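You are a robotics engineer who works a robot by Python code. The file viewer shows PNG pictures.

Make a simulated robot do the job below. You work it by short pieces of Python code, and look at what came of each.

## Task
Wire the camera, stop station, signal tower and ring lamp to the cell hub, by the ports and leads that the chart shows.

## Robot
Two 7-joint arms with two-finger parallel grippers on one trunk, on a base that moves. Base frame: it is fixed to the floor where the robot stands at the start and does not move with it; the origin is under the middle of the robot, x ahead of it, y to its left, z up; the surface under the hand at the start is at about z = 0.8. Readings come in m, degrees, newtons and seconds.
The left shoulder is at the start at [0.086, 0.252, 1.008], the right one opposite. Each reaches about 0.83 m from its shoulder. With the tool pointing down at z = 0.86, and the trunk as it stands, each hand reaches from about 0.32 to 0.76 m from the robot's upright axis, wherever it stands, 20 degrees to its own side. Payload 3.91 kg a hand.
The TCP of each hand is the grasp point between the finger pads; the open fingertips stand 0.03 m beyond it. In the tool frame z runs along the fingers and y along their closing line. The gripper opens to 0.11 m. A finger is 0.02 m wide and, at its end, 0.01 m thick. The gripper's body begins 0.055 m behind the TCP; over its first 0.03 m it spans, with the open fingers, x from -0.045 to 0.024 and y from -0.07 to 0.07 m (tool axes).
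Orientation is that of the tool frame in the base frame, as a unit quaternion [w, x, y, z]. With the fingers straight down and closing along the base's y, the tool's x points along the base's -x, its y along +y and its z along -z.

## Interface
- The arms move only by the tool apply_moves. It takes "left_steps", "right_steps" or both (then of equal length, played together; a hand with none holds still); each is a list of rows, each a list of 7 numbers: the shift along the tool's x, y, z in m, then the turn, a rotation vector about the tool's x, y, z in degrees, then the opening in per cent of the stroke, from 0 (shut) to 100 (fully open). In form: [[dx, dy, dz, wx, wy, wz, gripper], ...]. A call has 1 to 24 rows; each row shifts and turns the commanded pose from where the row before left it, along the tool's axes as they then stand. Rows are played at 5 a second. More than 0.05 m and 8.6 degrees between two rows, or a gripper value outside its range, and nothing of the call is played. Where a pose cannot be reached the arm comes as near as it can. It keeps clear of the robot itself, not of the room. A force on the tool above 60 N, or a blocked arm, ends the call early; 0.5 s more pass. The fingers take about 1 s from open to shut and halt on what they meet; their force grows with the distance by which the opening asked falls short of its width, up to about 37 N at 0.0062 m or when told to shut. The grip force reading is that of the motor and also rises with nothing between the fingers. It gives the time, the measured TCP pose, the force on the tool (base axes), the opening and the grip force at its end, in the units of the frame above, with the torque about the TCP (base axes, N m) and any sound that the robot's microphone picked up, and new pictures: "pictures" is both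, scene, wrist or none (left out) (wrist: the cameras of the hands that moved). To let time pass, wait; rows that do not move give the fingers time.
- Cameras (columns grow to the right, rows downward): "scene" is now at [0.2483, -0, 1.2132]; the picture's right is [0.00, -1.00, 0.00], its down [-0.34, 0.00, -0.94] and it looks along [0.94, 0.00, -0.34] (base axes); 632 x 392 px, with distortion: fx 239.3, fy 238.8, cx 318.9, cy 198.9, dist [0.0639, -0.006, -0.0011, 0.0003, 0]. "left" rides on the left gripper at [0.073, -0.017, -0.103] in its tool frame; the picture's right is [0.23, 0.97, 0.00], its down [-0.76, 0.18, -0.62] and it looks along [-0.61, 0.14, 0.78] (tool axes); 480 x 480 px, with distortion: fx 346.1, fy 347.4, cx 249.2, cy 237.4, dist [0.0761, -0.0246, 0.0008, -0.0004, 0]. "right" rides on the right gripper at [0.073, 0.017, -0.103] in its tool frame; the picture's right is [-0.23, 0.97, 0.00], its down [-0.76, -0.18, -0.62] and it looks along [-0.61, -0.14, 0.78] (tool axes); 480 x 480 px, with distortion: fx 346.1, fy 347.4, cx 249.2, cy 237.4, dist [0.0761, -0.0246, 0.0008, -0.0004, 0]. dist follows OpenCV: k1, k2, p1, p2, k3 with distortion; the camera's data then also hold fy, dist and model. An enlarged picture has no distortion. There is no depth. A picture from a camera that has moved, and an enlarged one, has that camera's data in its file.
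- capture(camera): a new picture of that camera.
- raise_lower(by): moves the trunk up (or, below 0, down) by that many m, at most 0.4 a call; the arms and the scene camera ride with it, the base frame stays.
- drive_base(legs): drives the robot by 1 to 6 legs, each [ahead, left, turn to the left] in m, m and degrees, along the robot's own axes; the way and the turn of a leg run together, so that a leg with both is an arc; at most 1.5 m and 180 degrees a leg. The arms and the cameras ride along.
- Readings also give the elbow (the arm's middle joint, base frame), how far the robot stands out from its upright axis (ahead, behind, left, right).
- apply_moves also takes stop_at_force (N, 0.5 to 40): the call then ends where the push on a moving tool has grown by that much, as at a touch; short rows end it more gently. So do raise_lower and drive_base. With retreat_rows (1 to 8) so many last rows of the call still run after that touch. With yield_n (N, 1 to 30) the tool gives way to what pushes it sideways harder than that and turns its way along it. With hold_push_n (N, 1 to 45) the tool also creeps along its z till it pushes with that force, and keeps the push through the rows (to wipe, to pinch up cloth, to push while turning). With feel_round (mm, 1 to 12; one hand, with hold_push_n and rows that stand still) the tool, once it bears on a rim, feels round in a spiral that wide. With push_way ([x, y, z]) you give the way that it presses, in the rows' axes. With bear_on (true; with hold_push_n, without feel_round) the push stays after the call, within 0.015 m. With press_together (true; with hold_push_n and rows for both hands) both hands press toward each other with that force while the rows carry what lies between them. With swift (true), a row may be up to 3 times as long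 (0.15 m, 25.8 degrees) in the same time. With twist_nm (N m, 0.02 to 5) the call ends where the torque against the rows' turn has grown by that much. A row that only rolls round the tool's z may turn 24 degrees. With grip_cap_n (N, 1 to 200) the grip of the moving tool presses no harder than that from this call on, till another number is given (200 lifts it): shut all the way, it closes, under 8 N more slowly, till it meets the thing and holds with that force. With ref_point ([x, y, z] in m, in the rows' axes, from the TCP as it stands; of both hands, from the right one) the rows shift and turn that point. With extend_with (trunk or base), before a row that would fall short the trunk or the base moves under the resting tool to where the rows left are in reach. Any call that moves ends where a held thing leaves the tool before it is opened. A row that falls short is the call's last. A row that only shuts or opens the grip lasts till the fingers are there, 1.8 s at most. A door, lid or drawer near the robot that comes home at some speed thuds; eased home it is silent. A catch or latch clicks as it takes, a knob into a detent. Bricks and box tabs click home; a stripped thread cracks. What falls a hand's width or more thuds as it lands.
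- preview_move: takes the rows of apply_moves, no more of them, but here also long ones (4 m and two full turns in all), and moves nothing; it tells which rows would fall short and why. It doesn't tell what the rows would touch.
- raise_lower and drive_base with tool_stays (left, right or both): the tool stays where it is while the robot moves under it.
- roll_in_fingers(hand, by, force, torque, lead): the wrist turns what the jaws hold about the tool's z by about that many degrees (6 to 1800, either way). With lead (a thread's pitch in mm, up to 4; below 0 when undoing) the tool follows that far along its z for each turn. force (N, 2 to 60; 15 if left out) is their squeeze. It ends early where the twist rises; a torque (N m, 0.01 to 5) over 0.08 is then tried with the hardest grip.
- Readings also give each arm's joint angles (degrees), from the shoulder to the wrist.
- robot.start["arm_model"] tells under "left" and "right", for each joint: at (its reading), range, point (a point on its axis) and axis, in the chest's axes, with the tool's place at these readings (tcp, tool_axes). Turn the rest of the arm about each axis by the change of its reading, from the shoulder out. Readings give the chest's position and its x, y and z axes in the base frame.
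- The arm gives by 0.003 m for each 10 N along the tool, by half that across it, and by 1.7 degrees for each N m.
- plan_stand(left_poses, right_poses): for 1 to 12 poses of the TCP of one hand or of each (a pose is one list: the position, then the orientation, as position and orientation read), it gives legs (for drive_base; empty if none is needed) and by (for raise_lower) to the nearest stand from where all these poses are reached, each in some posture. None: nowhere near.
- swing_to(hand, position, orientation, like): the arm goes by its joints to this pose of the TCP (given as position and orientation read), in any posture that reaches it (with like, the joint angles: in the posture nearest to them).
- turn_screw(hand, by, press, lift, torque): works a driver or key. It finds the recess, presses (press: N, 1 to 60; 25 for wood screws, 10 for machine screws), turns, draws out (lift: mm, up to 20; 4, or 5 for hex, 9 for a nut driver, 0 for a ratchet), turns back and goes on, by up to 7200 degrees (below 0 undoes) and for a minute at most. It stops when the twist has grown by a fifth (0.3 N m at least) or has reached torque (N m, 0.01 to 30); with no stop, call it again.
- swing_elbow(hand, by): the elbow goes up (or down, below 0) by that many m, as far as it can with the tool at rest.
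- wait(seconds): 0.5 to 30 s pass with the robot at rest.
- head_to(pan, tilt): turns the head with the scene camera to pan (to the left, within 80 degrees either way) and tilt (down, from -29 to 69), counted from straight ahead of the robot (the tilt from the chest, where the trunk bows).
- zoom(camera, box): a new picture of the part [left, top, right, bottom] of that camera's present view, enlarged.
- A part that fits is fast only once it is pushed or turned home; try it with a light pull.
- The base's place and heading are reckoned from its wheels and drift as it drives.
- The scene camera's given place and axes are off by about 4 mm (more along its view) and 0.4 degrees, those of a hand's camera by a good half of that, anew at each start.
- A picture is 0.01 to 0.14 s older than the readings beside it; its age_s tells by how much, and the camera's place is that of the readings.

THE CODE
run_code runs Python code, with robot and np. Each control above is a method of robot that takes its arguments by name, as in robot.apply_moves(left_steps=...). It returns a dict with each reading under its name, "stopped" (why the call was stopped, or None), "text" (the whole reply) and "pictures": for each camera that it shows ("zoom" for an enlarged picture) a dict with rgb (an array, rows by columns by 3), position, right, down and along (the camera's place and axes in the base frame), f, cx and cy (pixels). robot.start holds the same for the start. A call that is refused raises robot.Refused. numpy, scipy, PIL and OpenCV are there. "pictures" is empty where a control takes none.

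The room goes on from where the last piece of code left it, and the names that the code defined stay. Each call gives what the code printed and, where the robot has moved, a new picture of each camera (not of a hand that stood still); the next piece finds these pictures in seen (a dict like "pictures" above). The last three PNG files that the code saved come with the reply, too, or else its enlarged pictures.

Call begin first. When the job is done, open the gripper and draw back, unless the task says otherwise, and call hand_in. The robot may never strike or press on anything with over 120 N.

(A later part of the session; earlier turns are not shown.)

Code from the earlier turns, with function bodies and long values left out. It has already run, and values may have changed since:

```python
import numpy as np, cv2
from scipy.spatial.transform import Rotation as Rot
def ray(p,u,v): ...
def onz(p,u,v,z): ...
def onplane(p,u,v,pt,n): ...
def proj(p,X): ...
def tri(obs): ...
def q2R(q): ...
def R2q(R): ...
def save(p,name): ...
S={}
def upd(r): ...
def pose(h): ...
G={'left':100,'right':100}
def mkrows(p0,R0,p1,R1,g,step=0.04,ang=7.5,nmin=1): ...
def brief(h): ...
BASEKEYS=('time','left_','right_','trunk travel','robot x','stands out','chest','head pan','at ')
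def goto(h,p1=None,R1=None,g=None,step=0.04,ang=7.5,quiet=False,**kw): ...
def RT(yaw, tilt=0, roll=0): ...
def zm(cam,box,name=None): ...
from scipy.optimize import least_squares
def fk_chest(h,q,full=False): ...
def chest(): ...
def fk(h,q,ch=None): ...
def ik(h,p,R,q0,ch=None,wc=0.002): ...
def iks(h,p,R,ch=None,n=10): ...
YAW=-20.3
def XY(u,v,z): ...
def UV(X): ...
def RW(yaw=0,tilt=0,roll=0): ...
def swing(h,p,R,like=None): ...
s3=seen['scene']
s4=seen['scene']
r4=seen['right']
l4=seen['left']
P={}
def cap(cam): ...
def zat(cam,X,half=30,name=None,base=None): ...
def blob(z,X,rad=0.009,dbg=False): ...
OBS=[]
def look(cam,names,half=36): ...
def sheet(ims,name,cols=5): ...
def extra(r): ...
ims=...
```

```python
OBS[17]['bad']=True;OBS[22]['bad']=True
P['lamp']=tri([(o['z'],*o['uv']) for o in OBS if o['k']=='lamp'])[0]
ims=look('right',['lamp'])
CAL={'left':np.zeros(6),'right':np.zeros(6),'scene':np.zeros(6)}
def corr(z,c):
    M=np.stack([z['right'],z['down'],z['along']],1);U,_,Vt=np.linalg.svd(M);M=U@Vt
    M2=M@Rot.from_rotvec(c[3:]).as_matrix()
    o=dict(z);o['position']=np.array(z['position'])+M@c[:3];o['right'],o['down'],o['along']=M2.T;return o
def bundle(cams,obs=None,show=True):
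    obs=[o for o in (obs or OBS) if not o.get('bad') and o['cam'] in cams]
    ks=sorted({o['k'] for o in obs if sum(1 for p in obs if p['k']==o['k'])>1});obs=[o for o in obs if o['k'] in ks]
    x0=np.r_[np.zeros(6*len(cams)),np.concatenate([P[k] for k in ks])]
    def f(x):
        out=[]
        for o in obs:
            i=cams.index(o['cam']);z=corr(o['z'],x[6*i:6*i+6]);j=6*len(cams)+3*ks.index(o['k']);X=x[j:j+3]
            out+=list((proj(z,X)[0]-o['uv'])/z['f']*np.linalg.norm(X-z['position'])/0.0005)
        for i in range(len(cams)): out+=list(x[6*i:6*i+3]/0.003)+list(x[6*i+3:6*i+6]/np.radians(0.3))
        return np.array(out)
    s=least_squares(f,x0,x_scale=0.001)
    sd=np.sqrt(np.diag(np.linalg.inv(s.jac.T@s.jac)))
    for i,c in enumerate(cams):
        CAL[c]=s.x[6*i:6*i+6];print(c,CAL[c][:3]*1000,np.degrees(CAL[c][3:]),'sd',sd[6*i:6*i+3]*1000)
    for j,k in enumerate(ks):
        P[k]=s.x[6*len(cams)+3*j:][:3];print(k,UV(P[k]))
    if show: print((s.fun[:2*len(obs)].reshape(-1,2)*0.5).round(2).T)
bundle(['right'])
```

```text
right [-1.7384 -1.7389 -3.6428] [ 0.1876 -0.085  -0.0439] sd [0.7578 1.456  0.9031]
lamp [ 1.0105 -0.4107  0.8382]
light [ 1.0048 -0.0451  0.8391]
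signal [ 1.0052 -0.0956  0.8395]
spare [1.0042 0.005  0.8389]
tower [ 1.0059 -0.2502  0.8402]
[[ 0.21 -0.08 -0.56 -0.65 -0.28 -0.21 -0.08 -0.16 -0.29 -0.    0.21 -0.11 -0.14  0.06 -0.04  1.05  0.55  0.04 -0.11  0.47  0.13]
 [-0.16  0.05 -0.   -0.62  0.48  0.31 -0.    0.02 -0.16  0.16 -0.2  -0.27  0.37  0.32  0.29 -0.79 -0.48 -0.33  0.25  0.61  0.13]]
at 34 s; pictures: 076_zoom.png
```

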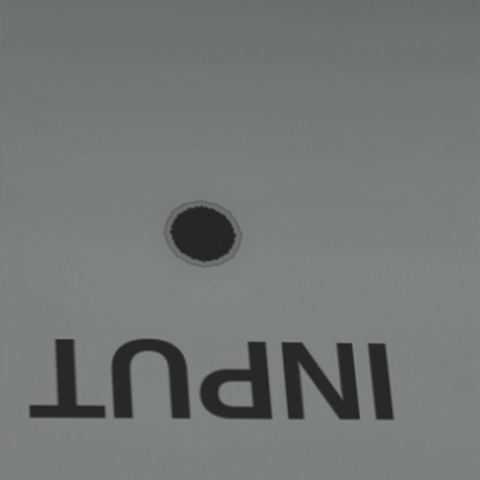

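```python
sc=seen['scene']
a=onz(sc,408,313,0.806);b=onz(sc,432,305,0.806);print(UV(a),UV(b),np.degrees(np.arctan2(*(UV(a)-UV(b))[[1,0]])))
a2=onz(sc,426,338,0.806);b2=onz(sc,452,328,0.806);print(UV(a2),UV(b2),np.degrees(np.arctan2(*(UV(a2)-UV(b2))[[1,0]])))
goto('right',XY(0.80,-0.28,0.93),RW(60,25))
goto('right',XY(0.745,-0.15,0.89),RW(108,25),g=40)
print(S['right_joint angles'],UV(S['right_elbow']))
z1=corr(zat('right',(a+a2+b+b2)/4,100,'a.png'),CAL['right'])
```

```text
[ 0.7316 -0.0993  0.806 ] [ 0.7459 -0.1437  0.806 ] 107.90344637013708
[ 0.6938 -0.1135  0.806 ] [ 0.7091 -0.1588  0.806 ] 108.60319252221946
right p [ 0.6551 -0.5396  0.9306] q [ 0.202 -0.334  0.918  0.071] F [-0.1, 0.0, 1.1] T [0.02, 0.0, 0.02] w 0.1098 gf 0.1 stopped None
right p [ 0.6453 -0.3986  0.8912] q [ 0.158 -0.675  0.705  0.15 ] F [-0.2, 0.8, 0.0] T [0.06, -0.02, 0.03] w 0.0433 gf 0.1 stopped None
[121.4, 54.0, -75.4, 109.6, 111.4, -85.9, -51.4] [ 0.5709 -0.4539  1.0001]
at 38 s; pictures: scene, right, a.png
```

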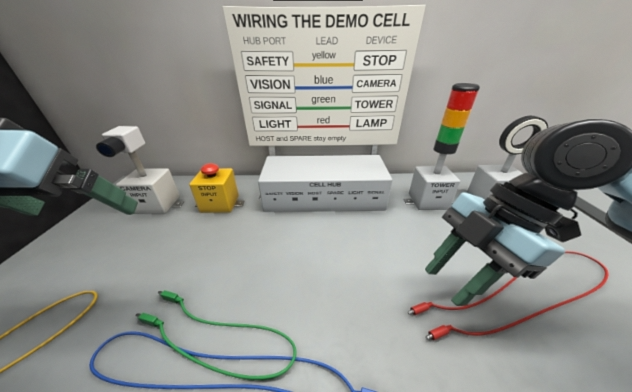

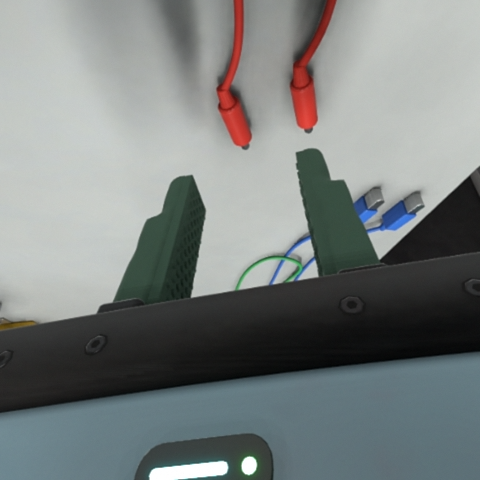

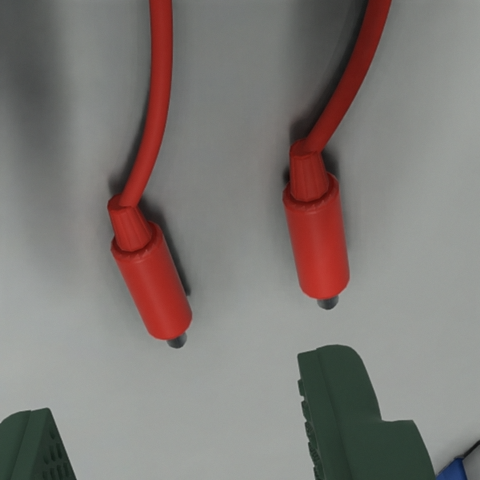

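```python
def zc_(cam,X,half=60,name=None): return corr(zat(cam,X,half,name),CAL[cam])
def ortho(z,c,size=0.1,N=700,name=None,grid=0.01,yaw=0):
    # top view round point c (base frame), up = +u (turned by yaw), left = +v
    R=Rot.from_euler('z',YAW+yaw,degrees=True).as_matrix()
    t=(np.arange(N)-N/2+0.5)/N*size
    A,B=np.meshgrid(-t,-t)
    X=c+B.reshape(-1,1)*R[:,0]+A.reshape(-1,1)*R[:,1]
    Xc=X-z['position'];d=Xc@z['along']
    if 'dist' in z: uv=proj(z,X)
    else: uv=np.stack([Xc@z['right']/d*z['f']+z['cx'],Xc@z['down']/d*z['f']+z['cy']],1)
    uv=uv.reshape(N,N,2).astype(np.float32)
    im=cv2.remap(z['rgb'],uv[...,0],uv[...,1],cv2.INTER_LINEAR)
    if grid:
        ov=im.copy()
        for k in range(-int(size/2/grid),int(size/2/grid)+1):
            x=int(round(N/2+k*grid/size*N));col=(255,255,0) if k==0 else (0,255,255)
            cv2.line(ov,(x,0),(x,N),col,1);cv2.line(ov,(0,x),(N,x),col,1)
        im=cv2.addWeighted(ov,0.35,im,0.65,0)
    if name: save(im,name)
    return im
goto('right',XY(0.745,-0.135,0.90),RW(20,0),g=100)
z2=zc_('right',(a+a2+b+b2)/4,100,'a.png')
```

```text
right p [ 0.6519 -0.3846  0.9014] q [-0.003  0.005  1.     0.002] F [0.0, 0.7, 0.1] T [0.05, -0.02, 0.02] w 0.1098 gf 0.1 stopped None
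at 41 s; pictures: scene, right, a.png
```

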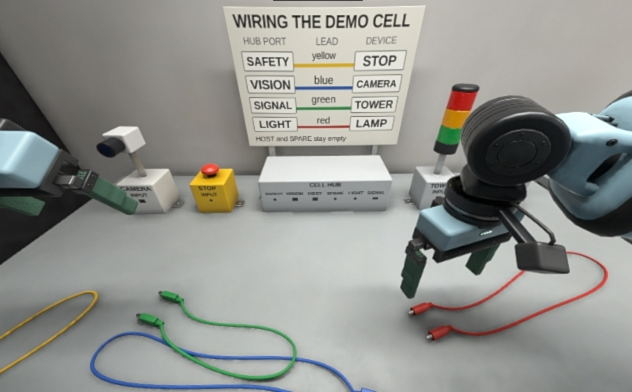

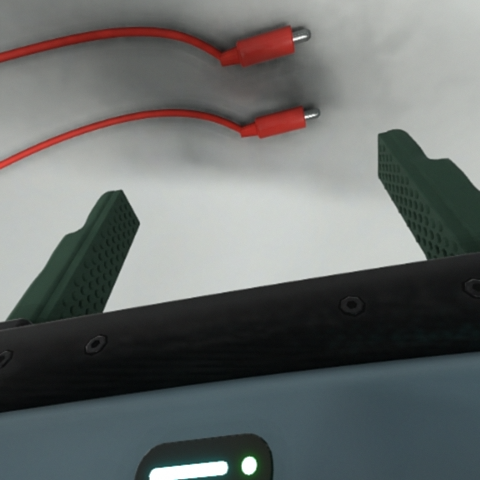

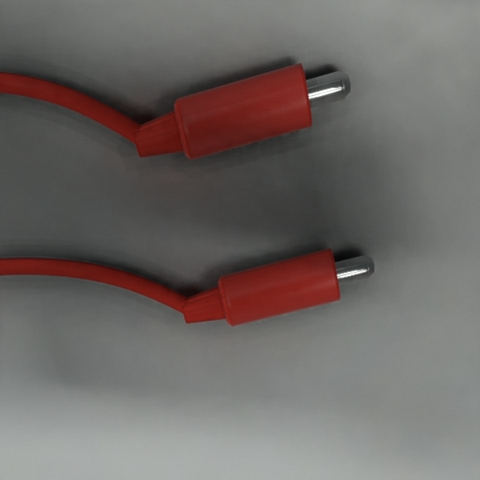

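```python
for nm,o1,o2 in (('r1 tip',(176,338),(363,266)),('r1 rear',(136,241),(226,302)),('r2 tip',(328,299),(337,84)),('r2 rear',(311,193),(182,129))):
    X,e=tri([(z1,*o1),(z2,*o2)]);print(nm,UV(X),e)
for nm,pts in dict(r1=[(374,264),(336,274),(226,302),(186,310),(277,263),(287,312),(345,260),(349,281)],r2=[(351,81),(307,96),(182,129),(138,141),(240,80),(255,143),(318,77),(324,104)]).items():
    Q=[onz(z2,*p,0.807) for p in pts]
    print(nm,[UV(q) for q in Q[:4]],'len',[round(np.linalg.norm(Q[i]-Q[i+1]),4) for i in(0,1,2,4,6)],'yaw',np.degrees(np.arctan2(*(UV(Q[0])-UV(Q[2]))[[1,0]])))
```

```text
r1 tip [ 0.7326 -0.098   0.8024] [0.0014, 0.0014]
r1 rear [ 0.7448 -0.1302  0.8032] [0.0013, 0.0013]
r2 tip [ 0.6951 -0.1123  0.8026] [0.0016, 0.0016]
r2 rear [ 0.7074 -0.1446  0.8038] [0.0016, 0.0016]
r1 [array([ 0.7291, -0.0973,  0.807 ]), array([ 0.7325, -0.1058,  0.807 ]), array([ 0.7422, -0.1311,  0.807 ]), array([ 0.7453, -0.1406,  0.807 ])] len [np.float64(0.0091), np.float64(0.0271), np.float64(0.01), np.float64(0.0124), np.float64(0.0052)] yaw 111.21947245173632
r2 [array([ 0.6924, -0.1111,  0.807 ]), array([ 0.6961, -0.1197,  0.807 ]), array([ 0.7054, -0.1454,  0.807 ]), array([ 0.7088, -0.1548,  0.807 ])] len [np.float64(0.0094), np.float64(0.0273), np.float64(0.0099), np.float64(0.0126), np.float64(0.0053)] yaw 110.78735646276687
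at 41 s; pictures: none, as the robot has not moved
```

```python
def uncorr(z,c):
    M2=np.stack([z['right'],z['down'],z['along']],1);M=M2@Rot.from_rotvec(-c[3:]).as_matrix()
    o=dict(z);o['position']=z['position']-M@c[:3];o['right'],o['down'],o['along']=M.T;return o
z1r=uncorr(z1,CAL['right']);z2r=uncorr(z2,CAL['right'])
def addobs(k,cam,z,uv): OBS.append(dict(k=k,cam=cam,z={a:b for a,b in z.items() if a!='rgb'},uv=np.array(uv,float)))
for nm,o1,o2 in (('r1tip',(176,338),(363,266)),('r1rear',(136,241),(226,302)),('r2tip',(328,299),(337,84)),('r2rear',(311,193),(182,129))):
    P[nm]=tri([(z1,*o1),(z2,*o2)])[0];addobs(nm,'right',z1r,o1);addobs(nm,'right',z2r,o2)
mid=(P['r1tip']+P['r2rear'])/2
goto('right',XY(0.70,-0.10,0.87),RW(-35,15))
z3r=zat('right',mid,100,'a.png')
goto('right',XY(0.735,-0.16,0.88),RW(150,5))
z4r=zat('right',mid,100,'b.png')
```

```text
right p [ 0.6206 -0.3379  0.8672] q [ 0.119  0.46   0.878 -0.06 ] F [-0.9, -0.4, 0.7] T [0.0, 0.0, 0.01] w 0.1098 gf 0.1 stopped None
  !! right hand out of reach, approached as far as the arm can: row 10 (row 10: joint 1, 7 at its end (1 is at the shoulder); short by 0.002 m and 8.0 degrees)
right p [ 0.6283 -0.3637  0.8734] q [ 0.084  0.864  0.491 -0.073] F [-0.5, 0.0, 0.6] T [-0.01, -0.02, 0.01] w 0.1098 gf 0.1 stopped None
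at 46 s; pictures: scene, right, a.png, b.png
```

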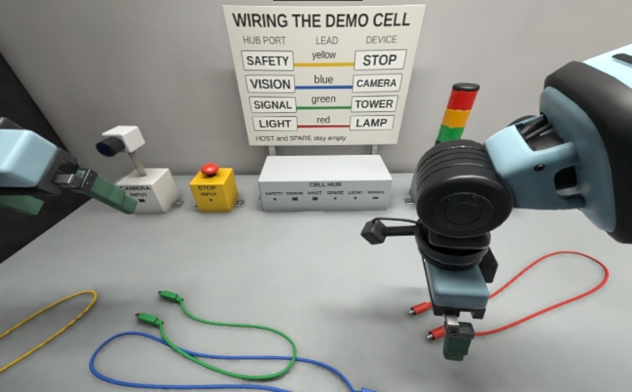

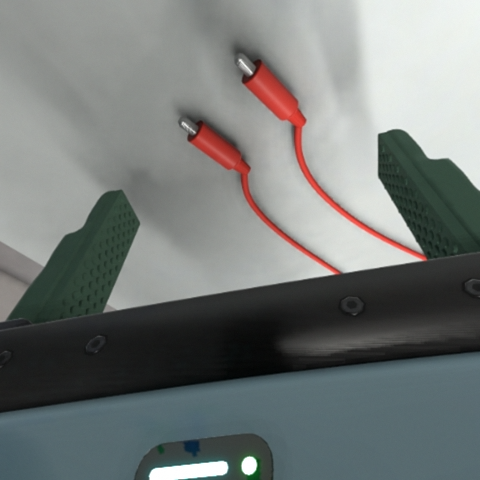

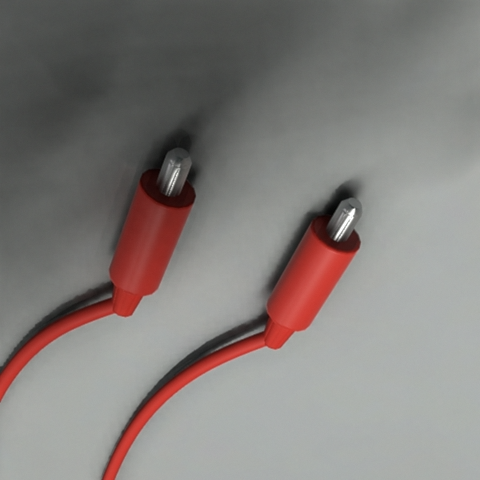

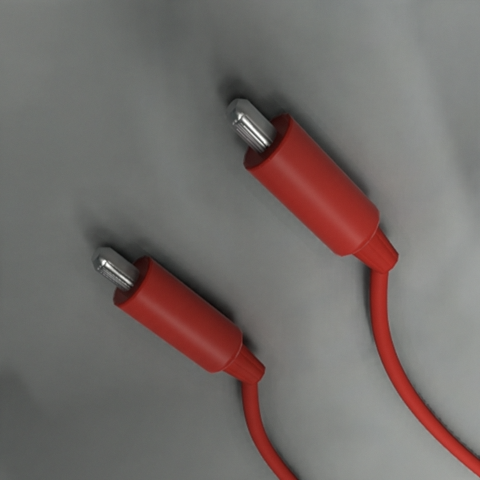

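```python
for nm,o3,o4 in (('r1tip',(350,210),(241,112)),('r1rear',(288,313),(355,232)),('r2tip',(178,162),(106,260)),('r2rear',(134,279),(222,352))):
    addobs(nm,'right',z3r,o3);addobs(nm,'right',z4r,o4)
bundle(['right'])
goto('right',XY(0.75,-0.17,0.90),RW(0,15))
goto('right',XY(0.76,-0.19,0.89),RW(111,25),g=35)
print(S['right_joint angles'])
```

```text
right [ 0.6853 -0.8965 -3.6193] [ 0.2147 -0.1344  0.0016] sd [0.3563 0.61   0.7728]
lamp [ 1.0107 -0.4085  0.8394]
light [ 1.0048 -0.0429  0.8404]
r1rear [ 0.7436 -0.1286  0.8038]
r1tip [ 0.7316 -0.0965  0.8032]
r2rear [ 0.7062 -0.143   0.8044]
r2tip [ 0.6942 -0.1109  0.8036]
signal [ 1.0057 -0.0935  0.8405]
spare [1.0038 0.0071 0.8403]
tower [ 1.0059 -0.248   0.8414]
[[ 0.28  0.06 -0.28 -0.68 -0.51 -0.19  0.04 -0.23 -0.25 -0.15 -0.02 -0.34 -0.65 -0.21 -0.11  1.06  0.54 -0.12 -0.06  0.22  0.13 -0.17  0.02 -0.13 -0.09 -0.09
  -0.08  0.03  0.14  0.3   0.21  0.17  0.34  0.08  0.2  -0.05  0.58]
 [-0.08 -0.14 -0.24 -0.61  0.48  0.29 -0.04 -0.   -0.42 -0.18 -0.56 -0.8   1.01  0.98  0.88 -0.83 -0.38  0.16 -0.14  0.18  0.53  0.09  0.04  0.2  -0.35  0.15
   0.11  0.13 -0.09 -0.62  0.6  -0.32  0.25 -0.55  0.43 -0.45  0.31]]
right p [ 0.6441 -0.4199  0.8985] q [ 0.127  0.176  0.976 -0.021] F [0.5, 0.3, -0.1] T [-0.02, 0.01, -0.03] w 0.1098 gf 0.1 stopped None
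right p [ 0.6471 -0.4419  0.893 ] q [-0.15   0.697 -0.684 -0.154] F [-0.4, -1.1, 0.1] T [0.01, 0.01, -0.02] w 0.0381 gf 0.0 stopped None
[133.5, 56.7, -91.8, 103.4, 118.2, -83.4, -65.4]
at 53 s; pictures: scene, right
```

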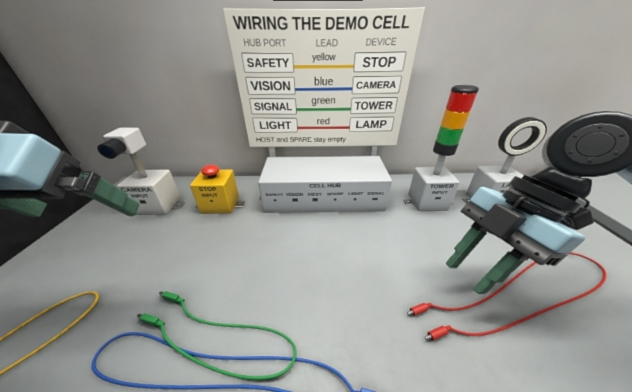

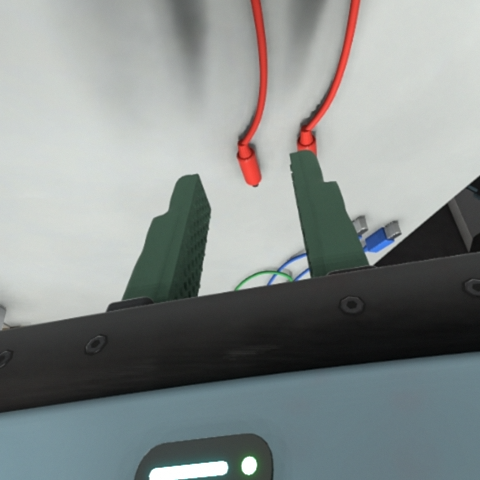

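```python
def fine(h,p,R,tol=0.0005,n=3,**kw):
    for i in range(n):
        p0,R0=pose(h);e=np.linalg.norm(p0-p);ea=np.degrees(Rot.from_matrix(R0.T@R).magnitude())
        if e<tol and ea<0.35: break
        r=goto(h,p,R,quiet=True,**kw)
        if r['stopped']: break
    p0,R0=pose(h);print('err mm',UV(p0-p)*1000,'deg',np.degrees(Rot.from_matrix(R0@R.T).as_rotvec()).round(2),'F',S[h+'_force'],S['stopped'])
def mark(z,pts,col=(255,0,0),im=None,sz=10):
    im=z['rgb'].copy() if im is None else im
    for uv in proj(z,np.array(pts)): cv2.drawMarker(im,tuple(int(round(x)) for x in uv),col,0,sz,1)
    return im
def tool(h,x):
    p,R=pose(h);return p+np.array(x)@R.T
z=zc_('right',tool('right',[0,0,0.02]),90)
w=S['right_width']/2
save(mark(z,tool('right',[[x,y,zz] for x in(-.01,.01) for y in(-w,w) for zz in(0.03,0.0)])),'a.png')
z=zat('scene',tool('right',[0,0,0.0]),45,'b.png')
```

```text
at 53 s; pictures: a.png, b.png
```

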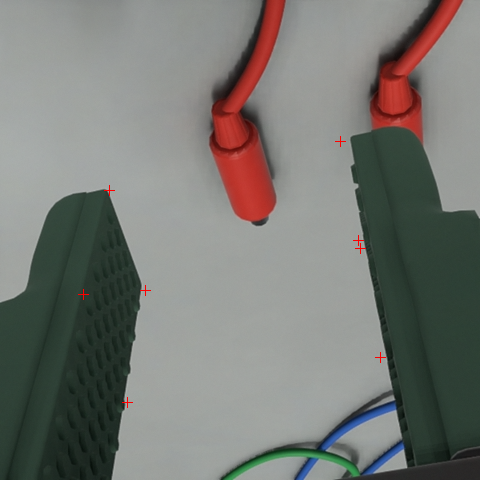

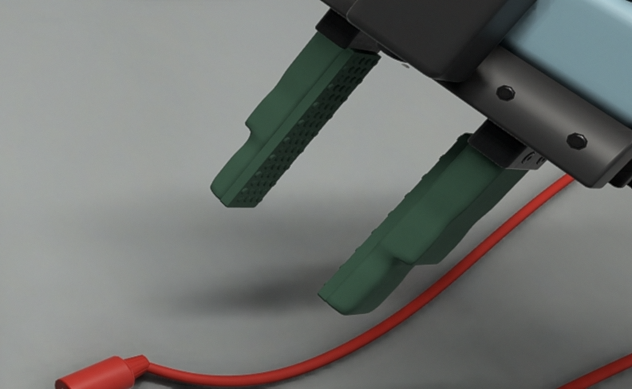

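```python
ZT=0.7975
CORNER=np.array([0.01,0,0.03])
def heading(d): d=UV(d);return np.degrees(np.arctan2(d[1],d[0]))
def grasp_pose(sh,d,back,tilt,h_above):
    # sh: shoulder of plug, d: its direction; lowest finger corner 'back' behind the shoulder
    d=np.array([d[0],d[1],0]);d/=np.linalg.norm(d)
    R=RW(heading(d),tilt);c=sh-d*back;c[2]=ZT+h_above
    return c-R@CORNER,R
d=P['r1tip']-P['r1rear'];d[2]=0;d/=np.linalg.norm(d);print(heading(d))
sh=P['r1rear']+d*0.0275
p,R=grasp_pose(sh,d,0.0225,25,0.02)
goto('right',p,R,g=26);fine('right',p,R)
z=zc_('right',tool('right',[0,0,0.03]),80)
w=S['right_width']/2
save(mark(z,[sh,P['r1tip'],P['r1rear']]+[tool('right',[x,y,0.03])-[0,0,0.0137] for x in(-.01,.01) for y in(-w,w)],col=(0,0,255)),'a.png')
```

```text
110.4417162362812
right p [ 0.6542 -0.3784  0.8473] q [ 0.153 -0.69   0.691  0.152] F [0.1, -0.8, -0.6] T [-0.01, -0.01, -0.03] w 0.0285 gf 0.1 stopped None
err mm [-0.8875  1.3143 -0.6154] deg [ 0.   -0.11  0.33] F [-0.2, -0.3, -0.4] None
at 55 s; pictures: scene, right, a.png
```

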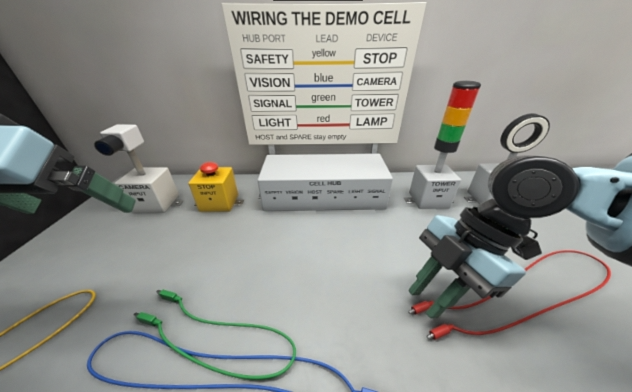

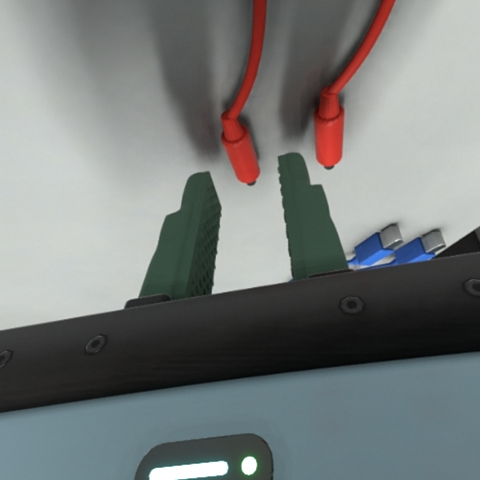

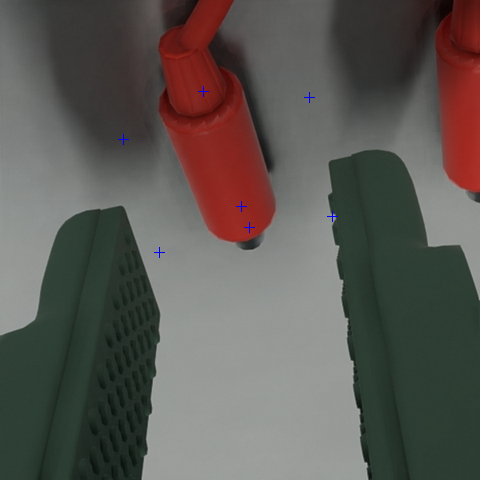

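```python
def step(h,dW,n=1,g=None,extra_rows=0,**kw):
    # shift in table axes (u,v,z)
    p0,R0=pose(h);d=R0.T@XY(*dW)/n
    if g is not None:G[h]=g
    rows=[[float(x) for x in d]+[0,0,0,G[h]]]*n+[[0,0,0,0,0,0,G[h]]]*extra_rows
    r=upd(robot.apply_moves(**{h+'_steps':rows},**kw));extra(r)
    print('moved mm',UV(pose(h)[0]-p0)*1000,'F',UV(S[h+'_force']).round(1),'w',S[h+'_width'],S['stopped'])
    return r
print(UV(pose('right')[0]-p)*1000)
step('right',[0,0,0]);step('right',[0,0,0],extra_rows=3);step('right',[0.001,0,0]);step('right',[0,-0.001,0]);step('right',[0,0,0.001]);step('right',[0,0,0],extra_rows=3)
print(UV(pose('right')[0]-p)*1000,S['chest position'])
```

```text
[-0.8875  1.3143 -0.6154]
moved mm [-0.0938 -0.0347  0.    ] F [ 0.3  0.6 -0.2] w 0.0285 None
moved mm [ 0.1285 -0.0591  0.1   ] F [ 0.   0.  -0.4] w 0.0285 None
moved mm [ 1.2257 -0.7194 -2.1   ] F [-0.6 -0.3  0.4] w 0.0285 None
moved mm [-0.0347  0.0938 -0.1   ] F [-0.9 -0.   0.1] w 0.0285 None
moved mm [-1.1152 -0.7324  1.5   ] F [-0.5 -0.3  0.5] w 0.0285 None
moved mm [0.0591 0.1285 0.    ] F [ 0.4 -0.3  0. ] w 0.0285 None
[-0.7179 -0.009  -1.2154] [0.3358, -0.0712, 1.0151]
at 59 s; pictures: scene
```

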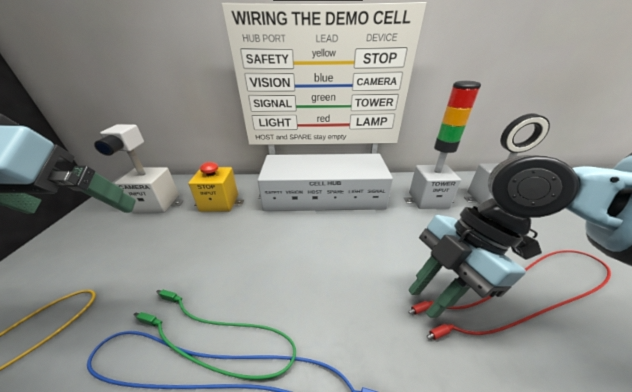

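```python
def redcen():
    z=corr(zm('right',[200,90,280,200]),CAL['right']);im=z['rgb'].astype(float)
    m=(im[...,0]>1.8*im[...,1])&(im[...,0]>60);m[:int(m.shape[0]*0.0)]=0
    m=cv2.morphologyEx(m.astype(np.uint8),cv2.MORPH_OPEN,cv2.getStructuringElement(cv2.MORPH_ELLIPSE,(61,61)))
    yy,xx=np.nonzero(m);return z,xx.mean(),yy.mean()
for dW in ([0,0,0],[0.001,0,0],[0.001,0,0],[0.001,0,0],[-0.001,0,0],[-0.001,0,0],[-0.001,0,0],[0,0,0.001],[0,0,0.001],[0,0,-0.001],[0,0,-0.001]):
    step('right',dW,extra_rows=1)
    z,x,y=redcen();print('      px',round(x,1),round(y,1),'mm/px',round(np.linalg.norm(z['position']-sh)/z['f']*1000,3),'pt',UV(onz(z,x,y,0.8037))*1000,'chest',S['chest position'])
```

```text
moved mm [0. 0. 0.] F [-0.1  0.2  0.3] w 0.0285 None
      px 240.9 247.9 mm/px 0.115 pt [ 740.567  -118.9495  803.7   ] chest [0.3358, -0.0712, 1.0151]
moved mm [-0.0938 -0.0347 -0.1   ] F [ 0.3 -0.8 -0.1] w 0.0285 None
      px 240.8 248.1 mm/px 0.115 pt [ 740.6274 -119.1337  803.7   ] chest [0.3358, -0.0712, 1.0151]
moved mm [2.1186 0.0373 0.7   ] F [0.  0.2 0.3] w 0.0285 None
      px 255.5 252.1 mm/px 0.115 pt [ 739.517  -119.1857  803.7   ] chest [0.3358, -0.0712, 1.0151]
moved mm [ 0.5036  0.0797 -0.6   ] F [ 0.4  0.7 -0.3] w 0.0285 None
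      px 265.2 251.9 mm/px 0.115 pt [ 740.5954 -118.3826  803.7   ] chest [0.3358, -0.0712, 1.0151]
moved mm [-1.3336  0.1464  0.1   ] F [-0.4  0.3 -0.3] w 0.0285 None
      px 255.8 251.7 mm/px 0.115 pt [ 740.6693 -118.4432  803.7   ] chest [0.3357, -0.0712, 1.0151]
moved mm [-0.4098 -0.045   1.3   ] F [ 0.3 -0.1  0.6] w 0.0285 None
      px 245.5 244.1 mm/px 0.116 pt [ 740.4484 -117.5853  803.7   ] chest [0.3357, -0.0712, 1.0151]
moved mm [-0.5768 -0.7465  0.6   ] F [-1.3  0.5  0.6] w 0.0285 None
      px 235.5 243.5 mm/px 0.116 pt [ 739.3693 -116.8288  803.7   ] chest [0.3357, -0.0712, 1.0151]
moved mm [0.2852 0.9585 1.6   ] F [-0.5  0.5 -0.4] w 0.0285 None
      px 234.3 235.4 mm/px 0.115 pt [ 740.3667 -117.7287  803.7   ] chest [0.3357, -0.0712, 1.0151]
moved mm [0.  0.  0.1] F [-0.2  0.5  0.7] w 0.0285 None
      px 236.1 240.1 mm/px 0.115 pt [ 740.1683 -116.8752  803.7   ] chest [0.3357, -0.0712, 1.0151]
moved mm [-0.8685 -0.5345 -2.5   ] F [ 0.   0.8 -0.1] w 0.0285 None
      px 236.1 242.3 mm/px 0.115 pt [ 740.6794 -117.4007  803.7   ] chest [0.3358, -0.0712, 1.0151]
moved mm [ 0.122   1.1114 -1.7   ] F [ 0.9  0.8 -0.1] w 0.0285 None
      px 236.8 249.2 mm/px 0.115 pt [ 740.843  -118.5269  803.7   ] chest [0.3358, -0.0712, 1.0151]
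at 64 s; pictures: scene, 131_zoom.png, 133_zoom.png, 135_zoom.png
```

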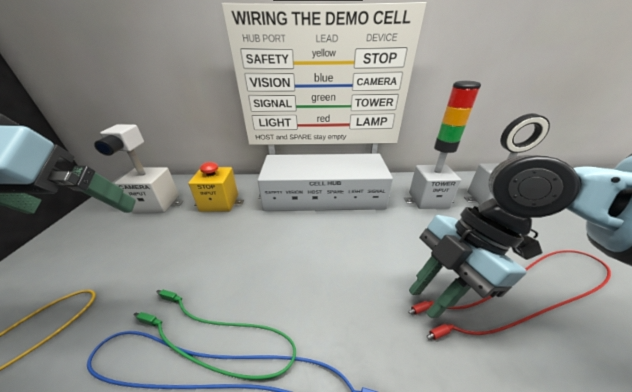

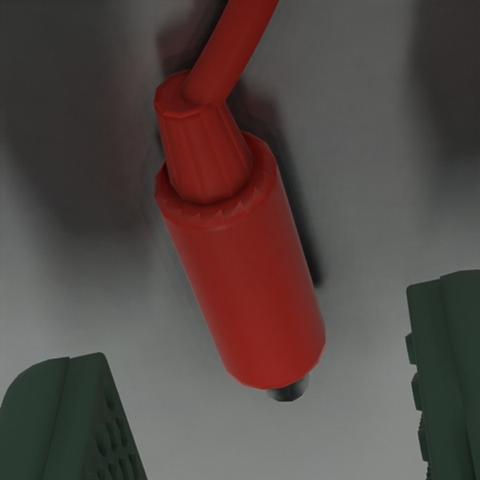

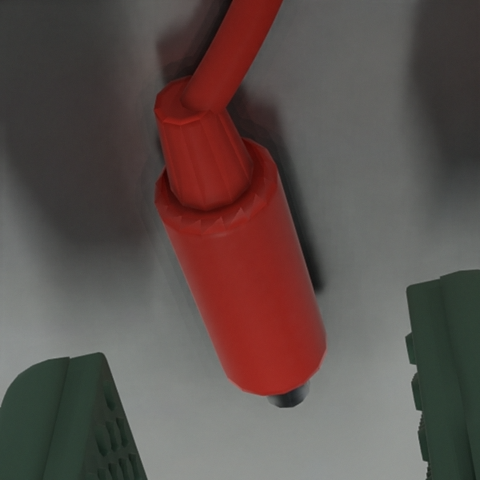

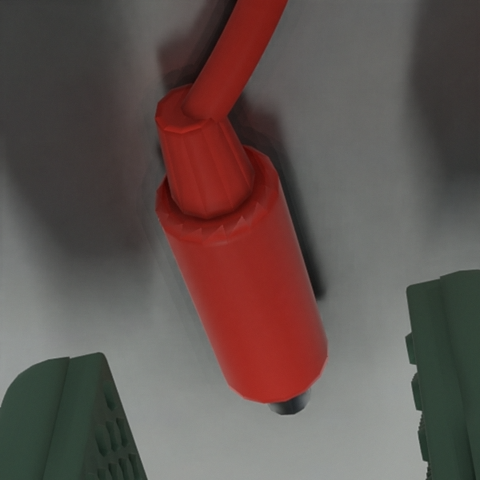

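```python
EST={}
def est(h):
    if h not in EST: EST[h]=pose(h)
    return EST[h]
def play(h,rows,gain=0.35,**kw):
    p,R=est(h);p=p.copy();R=R.copy()
    r=upd(robot.apply_moves(**{h+'_steps':[[float(x) for x in row] for row in rows]},**kw));extra(r)
    for row in rows:
        p=p+R@np.array(row[:3]);R=R@Rot.from_rotvec(np.radians(row[3:6])).as_matrix()
    pm,Rm=pose(h);rv=Rot.from_matrix(R.T@Rm).as_rotvec()
    if r['stopped'] or 'out of reach' in r['text'] or np.linalg.norm(pm-p)>0.004 or np.linalg.norm(rv)>0.03: EST[h]=(pm,Rm)
    else: EST[h]=(p+gain*(pm-p),R@Rot.from_rotvec(gain*rv).as_matrix())
    return r
def brief(h):
    p,R=pose(h);f=UV(-R[:,0]);y=UV(R[:,1])
    yaw=np.degrees(np.arctan2(-y[0],y[1]));tilt=np.degrees(np.arcsin(np.clip(f[2],-1,1)));roll=np.degrees(np.arcsin(y[2]))
    print(h,'uvz',UV(p),'yaw,tilt,roll',np.round([yaw,tilt,roll],1),'F',UV(S[h+'_force']).round(1),'T',UV(S[h+'_wrist_torque']).round(2),'w',S[h+'_width'],'gf',S[h+'_gripper_force'],S['stopped'] or '')
def goto(h,p1=None,R1=None,g=None,step=0.04,ang=7.5,quiet=False,**kw):
    p0,R0=est(h)
    p1=p0 if p1 is None else np.array(p1,float);R1=R0 if R1 is None else R1
    assert np.degrees(Rot.from_matrix(R0.T@R1).magnitude())<150
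    if g is not None: G[h]=g
    rows=mkrows(p0,R0,p1,R1,G[h],step,ang)
    for i in range(0,len(rows),24):
        r=play(h,rows[i:i+24],**kw)
        if r['stopped'] or 'out of reach' in r['text']: break
    if not quiet: brief(h)
    return r
def step(h,dW,n=1,g=None,extra_rows=0,**kw):
    p0,R0=est(h);d=R0.T@XY(*dW)/n
    if g is not None:G[h]=g
    r=play(h,[list(d)+[0,0,0,G[h]]]*n+[[0,0,0,0,0,0,G[h]]]*extra_rows,**kw);brief(h);return r
def swing(h,p,R,like=None):
    kw={} if like is None else dict(like=[float(x) for x in like])
    r=upd(robot.swing_to(hand=h,position=[float(x) for x in p],orientation=R2q(R),**kw));extra(r);EST.clear();brief(h);print(S[h+'_joint angles'],UV(S[h+'_elbow']))
    return r
p,R=grasp_pose(sh,d,0.0225,25,0.007)
goto('right',p,R)
r=step('right',[0,0,-0.012],n=12,stop_at_force=2.5)
print(r['text']);print('corner',UV(tool('right',CORNER)))
```

```text
right uvz [ 0.7435 -0.1286  0.8368] yaw,tilt,roll [110.4  25.2   0.5] F [ 0.3 -0.4  0.1] T [ 0.03 -0.01  0.04] w 0.0285 gf 0.2 
  !! stopped in row 9 (right hand): the force on the tool changed by as much as was asked; the commanded pose now lies on the row's line, as far along as the tool got
right uvz [ 0.7435 -0.1286  0.8322] yaw,tilt,roll [110.4  25.2   0.3] F [-0.4 -0.9 -0.1] T [ 0.01 -0.02  0.01] w 0.0285 gf 0.2 stopped in row 9 (right hand): the force on the tool changed by as much as was asked; the commanded pose now lies on the row's line, as far along as the tool got
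time: 66.9
left_position: [0.86, 0.0759, 0.9995]
left_orientation: [0.254, 0.172, 0.951, -0.044]
left_force: [0.0, 0.6, -0.6]
left_wrist_torque: [0.0, -0.01, 0.03]
left_width: 0.1101
left_gripper_force: 0.1
left_joint angles: [130.7, 65.8, -65.2, 120.3, 82.3, -97.0, 52.0]
left_elbow: [0.6926, 0.377, 1.0323]
right_position: [0.6527, -0.3786, 0.8322]
right_orientation: [0.152, -0.69, 0.69, 0.156]
right_force: [-0.7, -0.7, -0.1]
right_wrist_torque: [0.0, -0.02, 0.01]
right_width: 0.0285
right_gripper_force: 0.2
right_joint angles: [130.3, 51.7, -96.2, 109.9, 113.0, -72.4, -56.6]
right_elbow: [0.3893, -0.6205, 1.0192]
right joints allow a turn about the tool's z of: [250.0, -120.0]
trunk travel left (down, up): [-0.263, 0.251]
robot x, y, heading: [0.2688, -0.0449, -20.5]
stands out: [0.561, 0.32, 0.618, 0.564]
chest position: [0.3357, -0.0712, 1.0151]
chest axes: [[0.7615, -0.2874, -0.5809], [0.3531, 0.9356, 0.0], [0.5435, -0.2052, 0.8139]]
head pan, tilt: [0.0, 35.0]
stopped in row 9 (right hand): the force on the tool changed by as much as was asked; the commanded pose now lies on the row's line, as far along as the tool got
corner [ 0.7421 -0.1252  0.8008]
at 67 s; pictures: scene, right
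```

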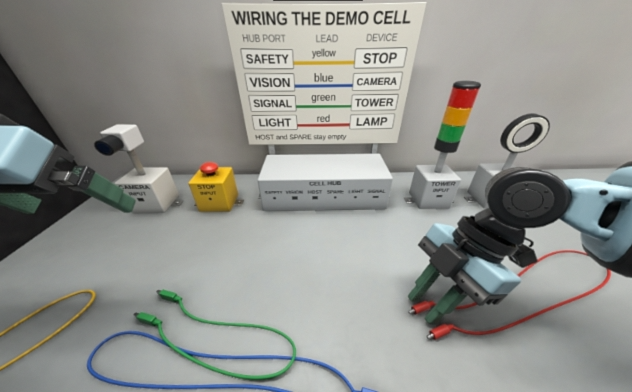

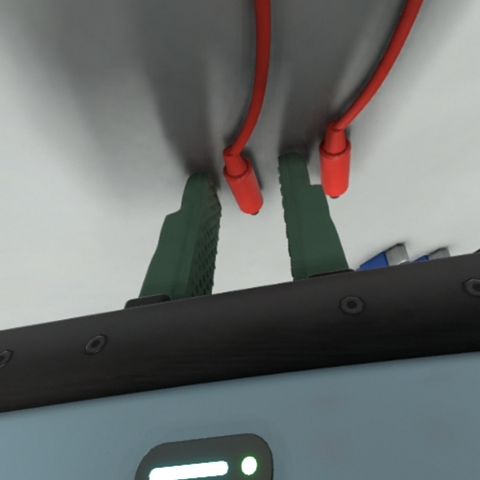

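```python
for i in range(5):
    step('right',[0,0,-0.0005],extra_rows=3)
    print('corner',UV(tool('right',CORNER)))
    if S['right_force'][2]>1.2: break
z=zat('scene',sh,22,'b.png')
```

```text
right uvz [ 0.7437 -0.1285  0.8322] yaw,tilt,roll [110.4  25.2   0.3] F [ 0.  -0.4  0.5] T [ 0.   -0.01  0.  ] w 0.0285 gf 0.1 
corner [ 0.7422 -0.1251  0.8008]
right uvz [ 0.7436 -0.1285  0.8322] yaw,tilt,roll [110.4  25.2   0.3] F [ 1.  -0.8  1.9] T [0.01 0.03 0.02] w 0.0285 gf 0.0 
corner [ 0.7421 -0.1251  0.8008]
at 69 s; pictures: scene, b.png
```

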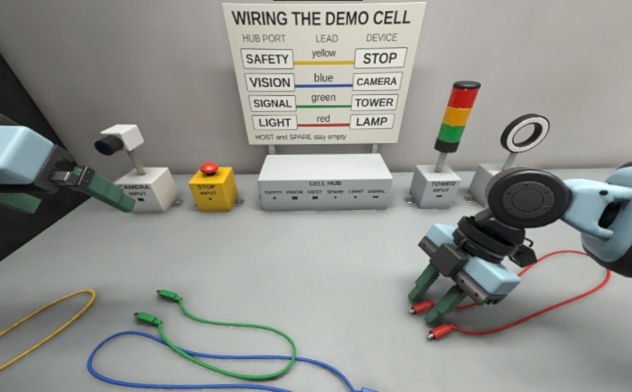

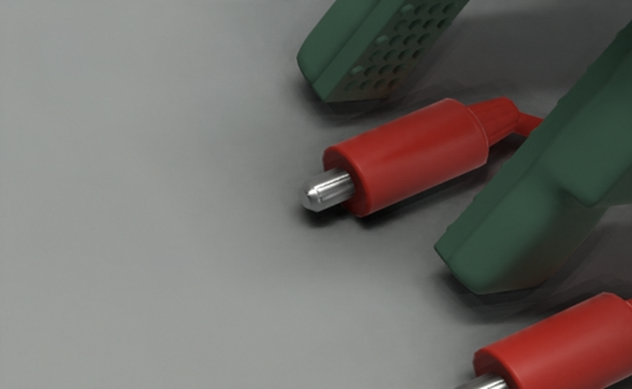

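```python
step('right',[0,0,0.0013],extra_rows=1)
step('right',[0,0,0],g=14,extra_rows=1)
step('right',[0,0,0],g=0,extra_rows=3)
za=zm('right',[210,140,290,220],'a.png');za=corr(za,CAL['right']);pose_a=pose('right')
z=zat('scene',sh,22,'b.png')
```

```text
right uvz [ 0.743  -0.1287  0.8322] yaw,tilt,roll [110.5  25.1   0.4] F [ 0.5 -0.  -0.6] T [-0.01 -0.   -0.01] w 0.0285 gf 0.0 
right uvz [ 0.743  -0.1287  0.8322] yaw,tilt,roll [110.5  25.1   0.4] F [ 0.  -0.1 -0.6] T [0.01 0.04 0.03] w 0.0156 gf 0.0 
right uvz [ 0.743  -0.1287  0.8322] yaw,tilt,roll [110.5  25.1   0.4] F [ 1.1 -0.4  0.1] T [-0.01 -0.    0.04] w 0.0106 gf 36.3
at 71 s; pictures: scene, right, a.png, b.png
```

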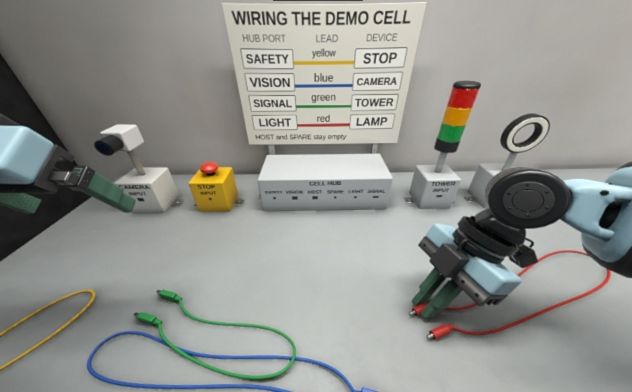

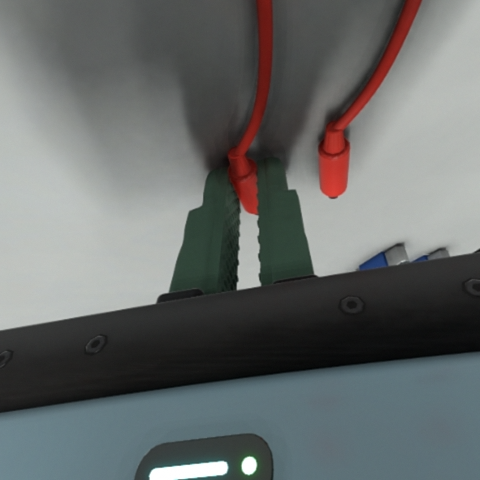

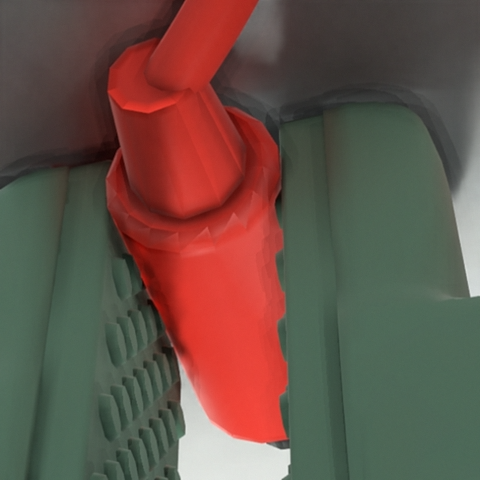

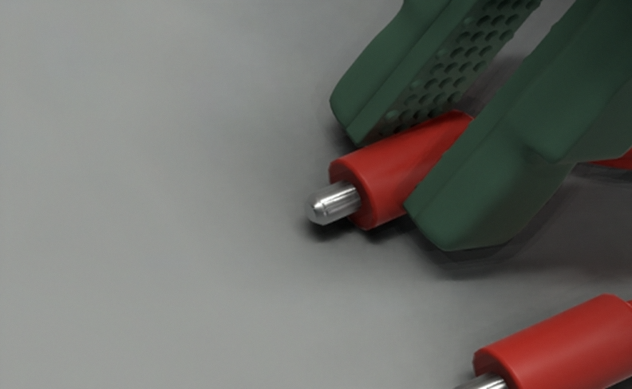

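```python
pe,Re=est('right')
rear=onz(za,194,177,0.8037);pa,Ra=pose_a
rear_t=Ra.T@(rear-pa);print('rear in tool',rear_t)
ax_t=np.array([-np.cos(np.radians(25)),0,np.sin(np.radians(25))])
rear_t[1]=0
TIP=rear_t+ax_t*(0.0275+0.0093);print(TIP)
step('right',[0,0,0.05],n=3)
zb=corr(zm('right',[210,140,290,220],'a.png'),CAL['right'])
goto('right',XY(0.82,-0.25,0.90),RW(60,25),step=0.025,ang=6)
goto('right',XY(0.89,-0.39,0.89),RW(0,25),step=0.025,ang=6)
```

```text
rear in tool [0.0097 0.0002 0.0269]
[-0.0237  0.      0.0425]
right uvz [ 0.7416 -0.1285  0.8813] yaw,tilt,roll [110.5  25.1   0.4] F [ 0.6 -0.1  0.9] T [ 0.01 -0.01 -0.04] w 0.0106 gf 36.7 
right uvz [ 0.8176 -0.2502  0.8989] yaw,tilt,roll [59.6 25.3 -0.2] F [-0.2 -0.9 -0.4] T [-0.02 -0.03 -0.03] w 0.0106 gf 37.7 
right uvz [ 0.8902 -0.3901  0.8899] yaw,tilt,roll [-0.2 24.9 -0.2] F [-0.  -0.2 -0.3] T [-0.01 -0.05  0.01] w 0.0106 gf 37.2
at 77 s; pictures: scene, right, a.png
```

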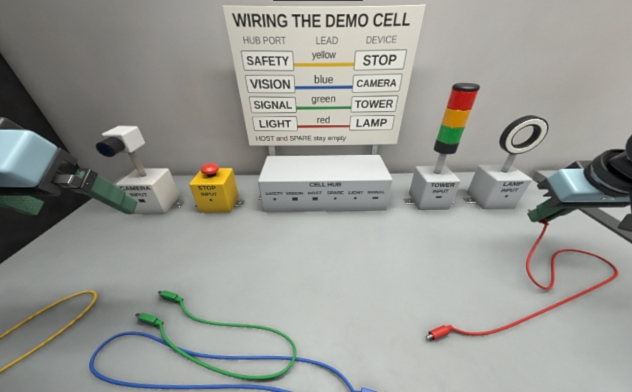

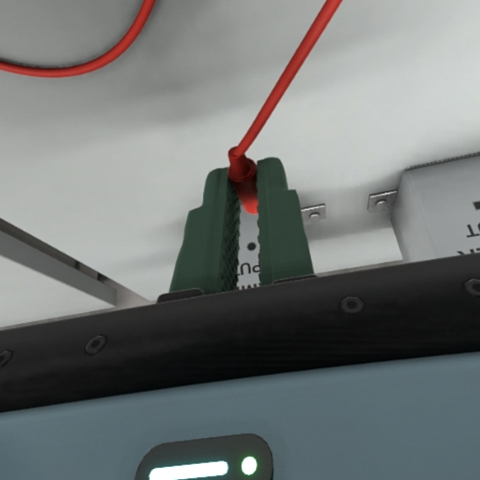

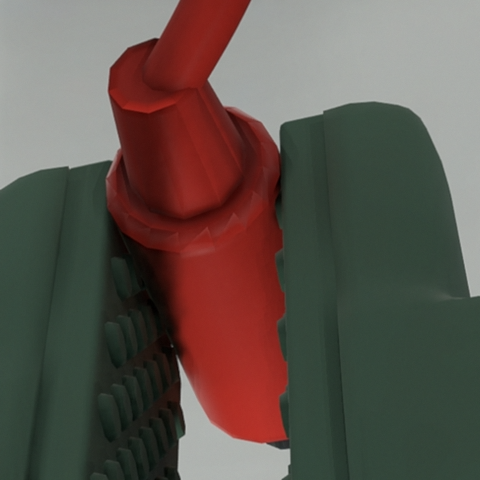

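```python
b0=cap('scene')
ims=[]
for nm,v in(('lamp',-0.408),('tower',-0.248),('hubR',-0.07),('hubL',0.13),('stop',0.315),('cam',0.475)):
    c=XY(1.005,v,0.80);z=zat('scene',c+[0,0,0.01],28,base=b0)
    im=ortho(z,c,0.16,400);cv2.putText(im,nm,(5,390),0,1,(255,0,0),2);ims.append(im)
sheet(ims,'a.png',3)
```

```text
at 77 s; pictures: a.png
```

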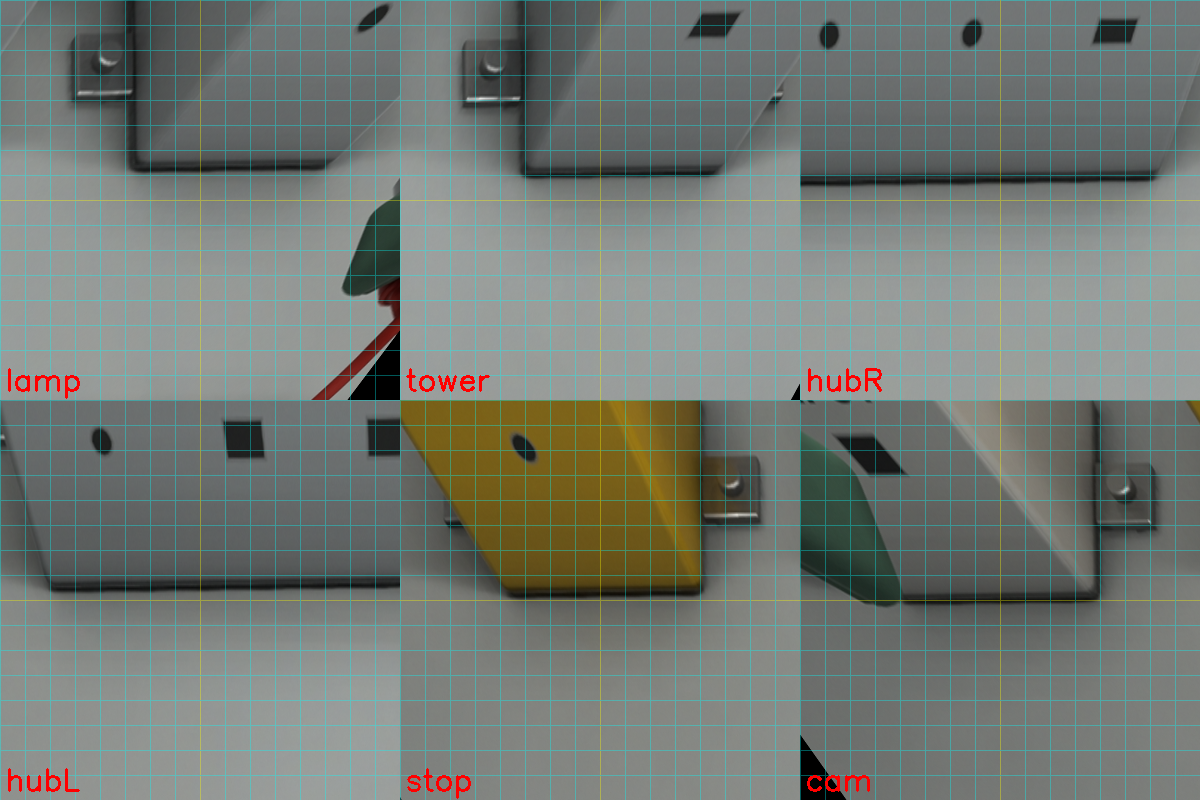

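```python
FY=0.8
NRM=XY(np.cos(np.radians(FY)),np.sin(np.radians(FY)),0)
LAT=np.cross([0,0,1],NRM)
def tippose(port,off,R): return port-NRM*off-R@TIP
Rin=RW(FY,25)
goto('right',tippose(P['lamp'],0.035,Rin),Rin,step=0.02)
def portcheck(h,k,name='a.png',half=40):
    z=zc_(h,P[k],half);res=blob(z,P[k],0.006)
    im=mark(z,[P[k]],(0,0,255));im=mark(z,[tool(h,TIP+ax_t*s) for s in(-0.0093,0,0.01,0.02,0.03)],(255,255,0),im)
    if res:
        X=onplane(z,*res[0],P[k],NRM);cv2.drawMarker(im,tuple(int(x) for x in res[0]),(255,0,0),0,20,1)
        print('port seen - stored mm',UV(X-P[k])*1000,'area',round(res[1],1),' port - tip',UV(X-tool(h,TIP))*1000)
    save(im,name);return z
z=portcheck('right','lamp')
z=zat('scene',P['lamp']-NRM*0.02,25,'b.png')
```

```text
right uvz [ 0.937  -0.4087  0.8677] yaw,tilt,roll [ 1.  25.4  0.3] F [ 0.8 -0.1  0.9] T [-0.01 -0.04  0.03] w 0.0106 gf 36.9
at 79 s; pictures: scene, right, a.png, b.png
```

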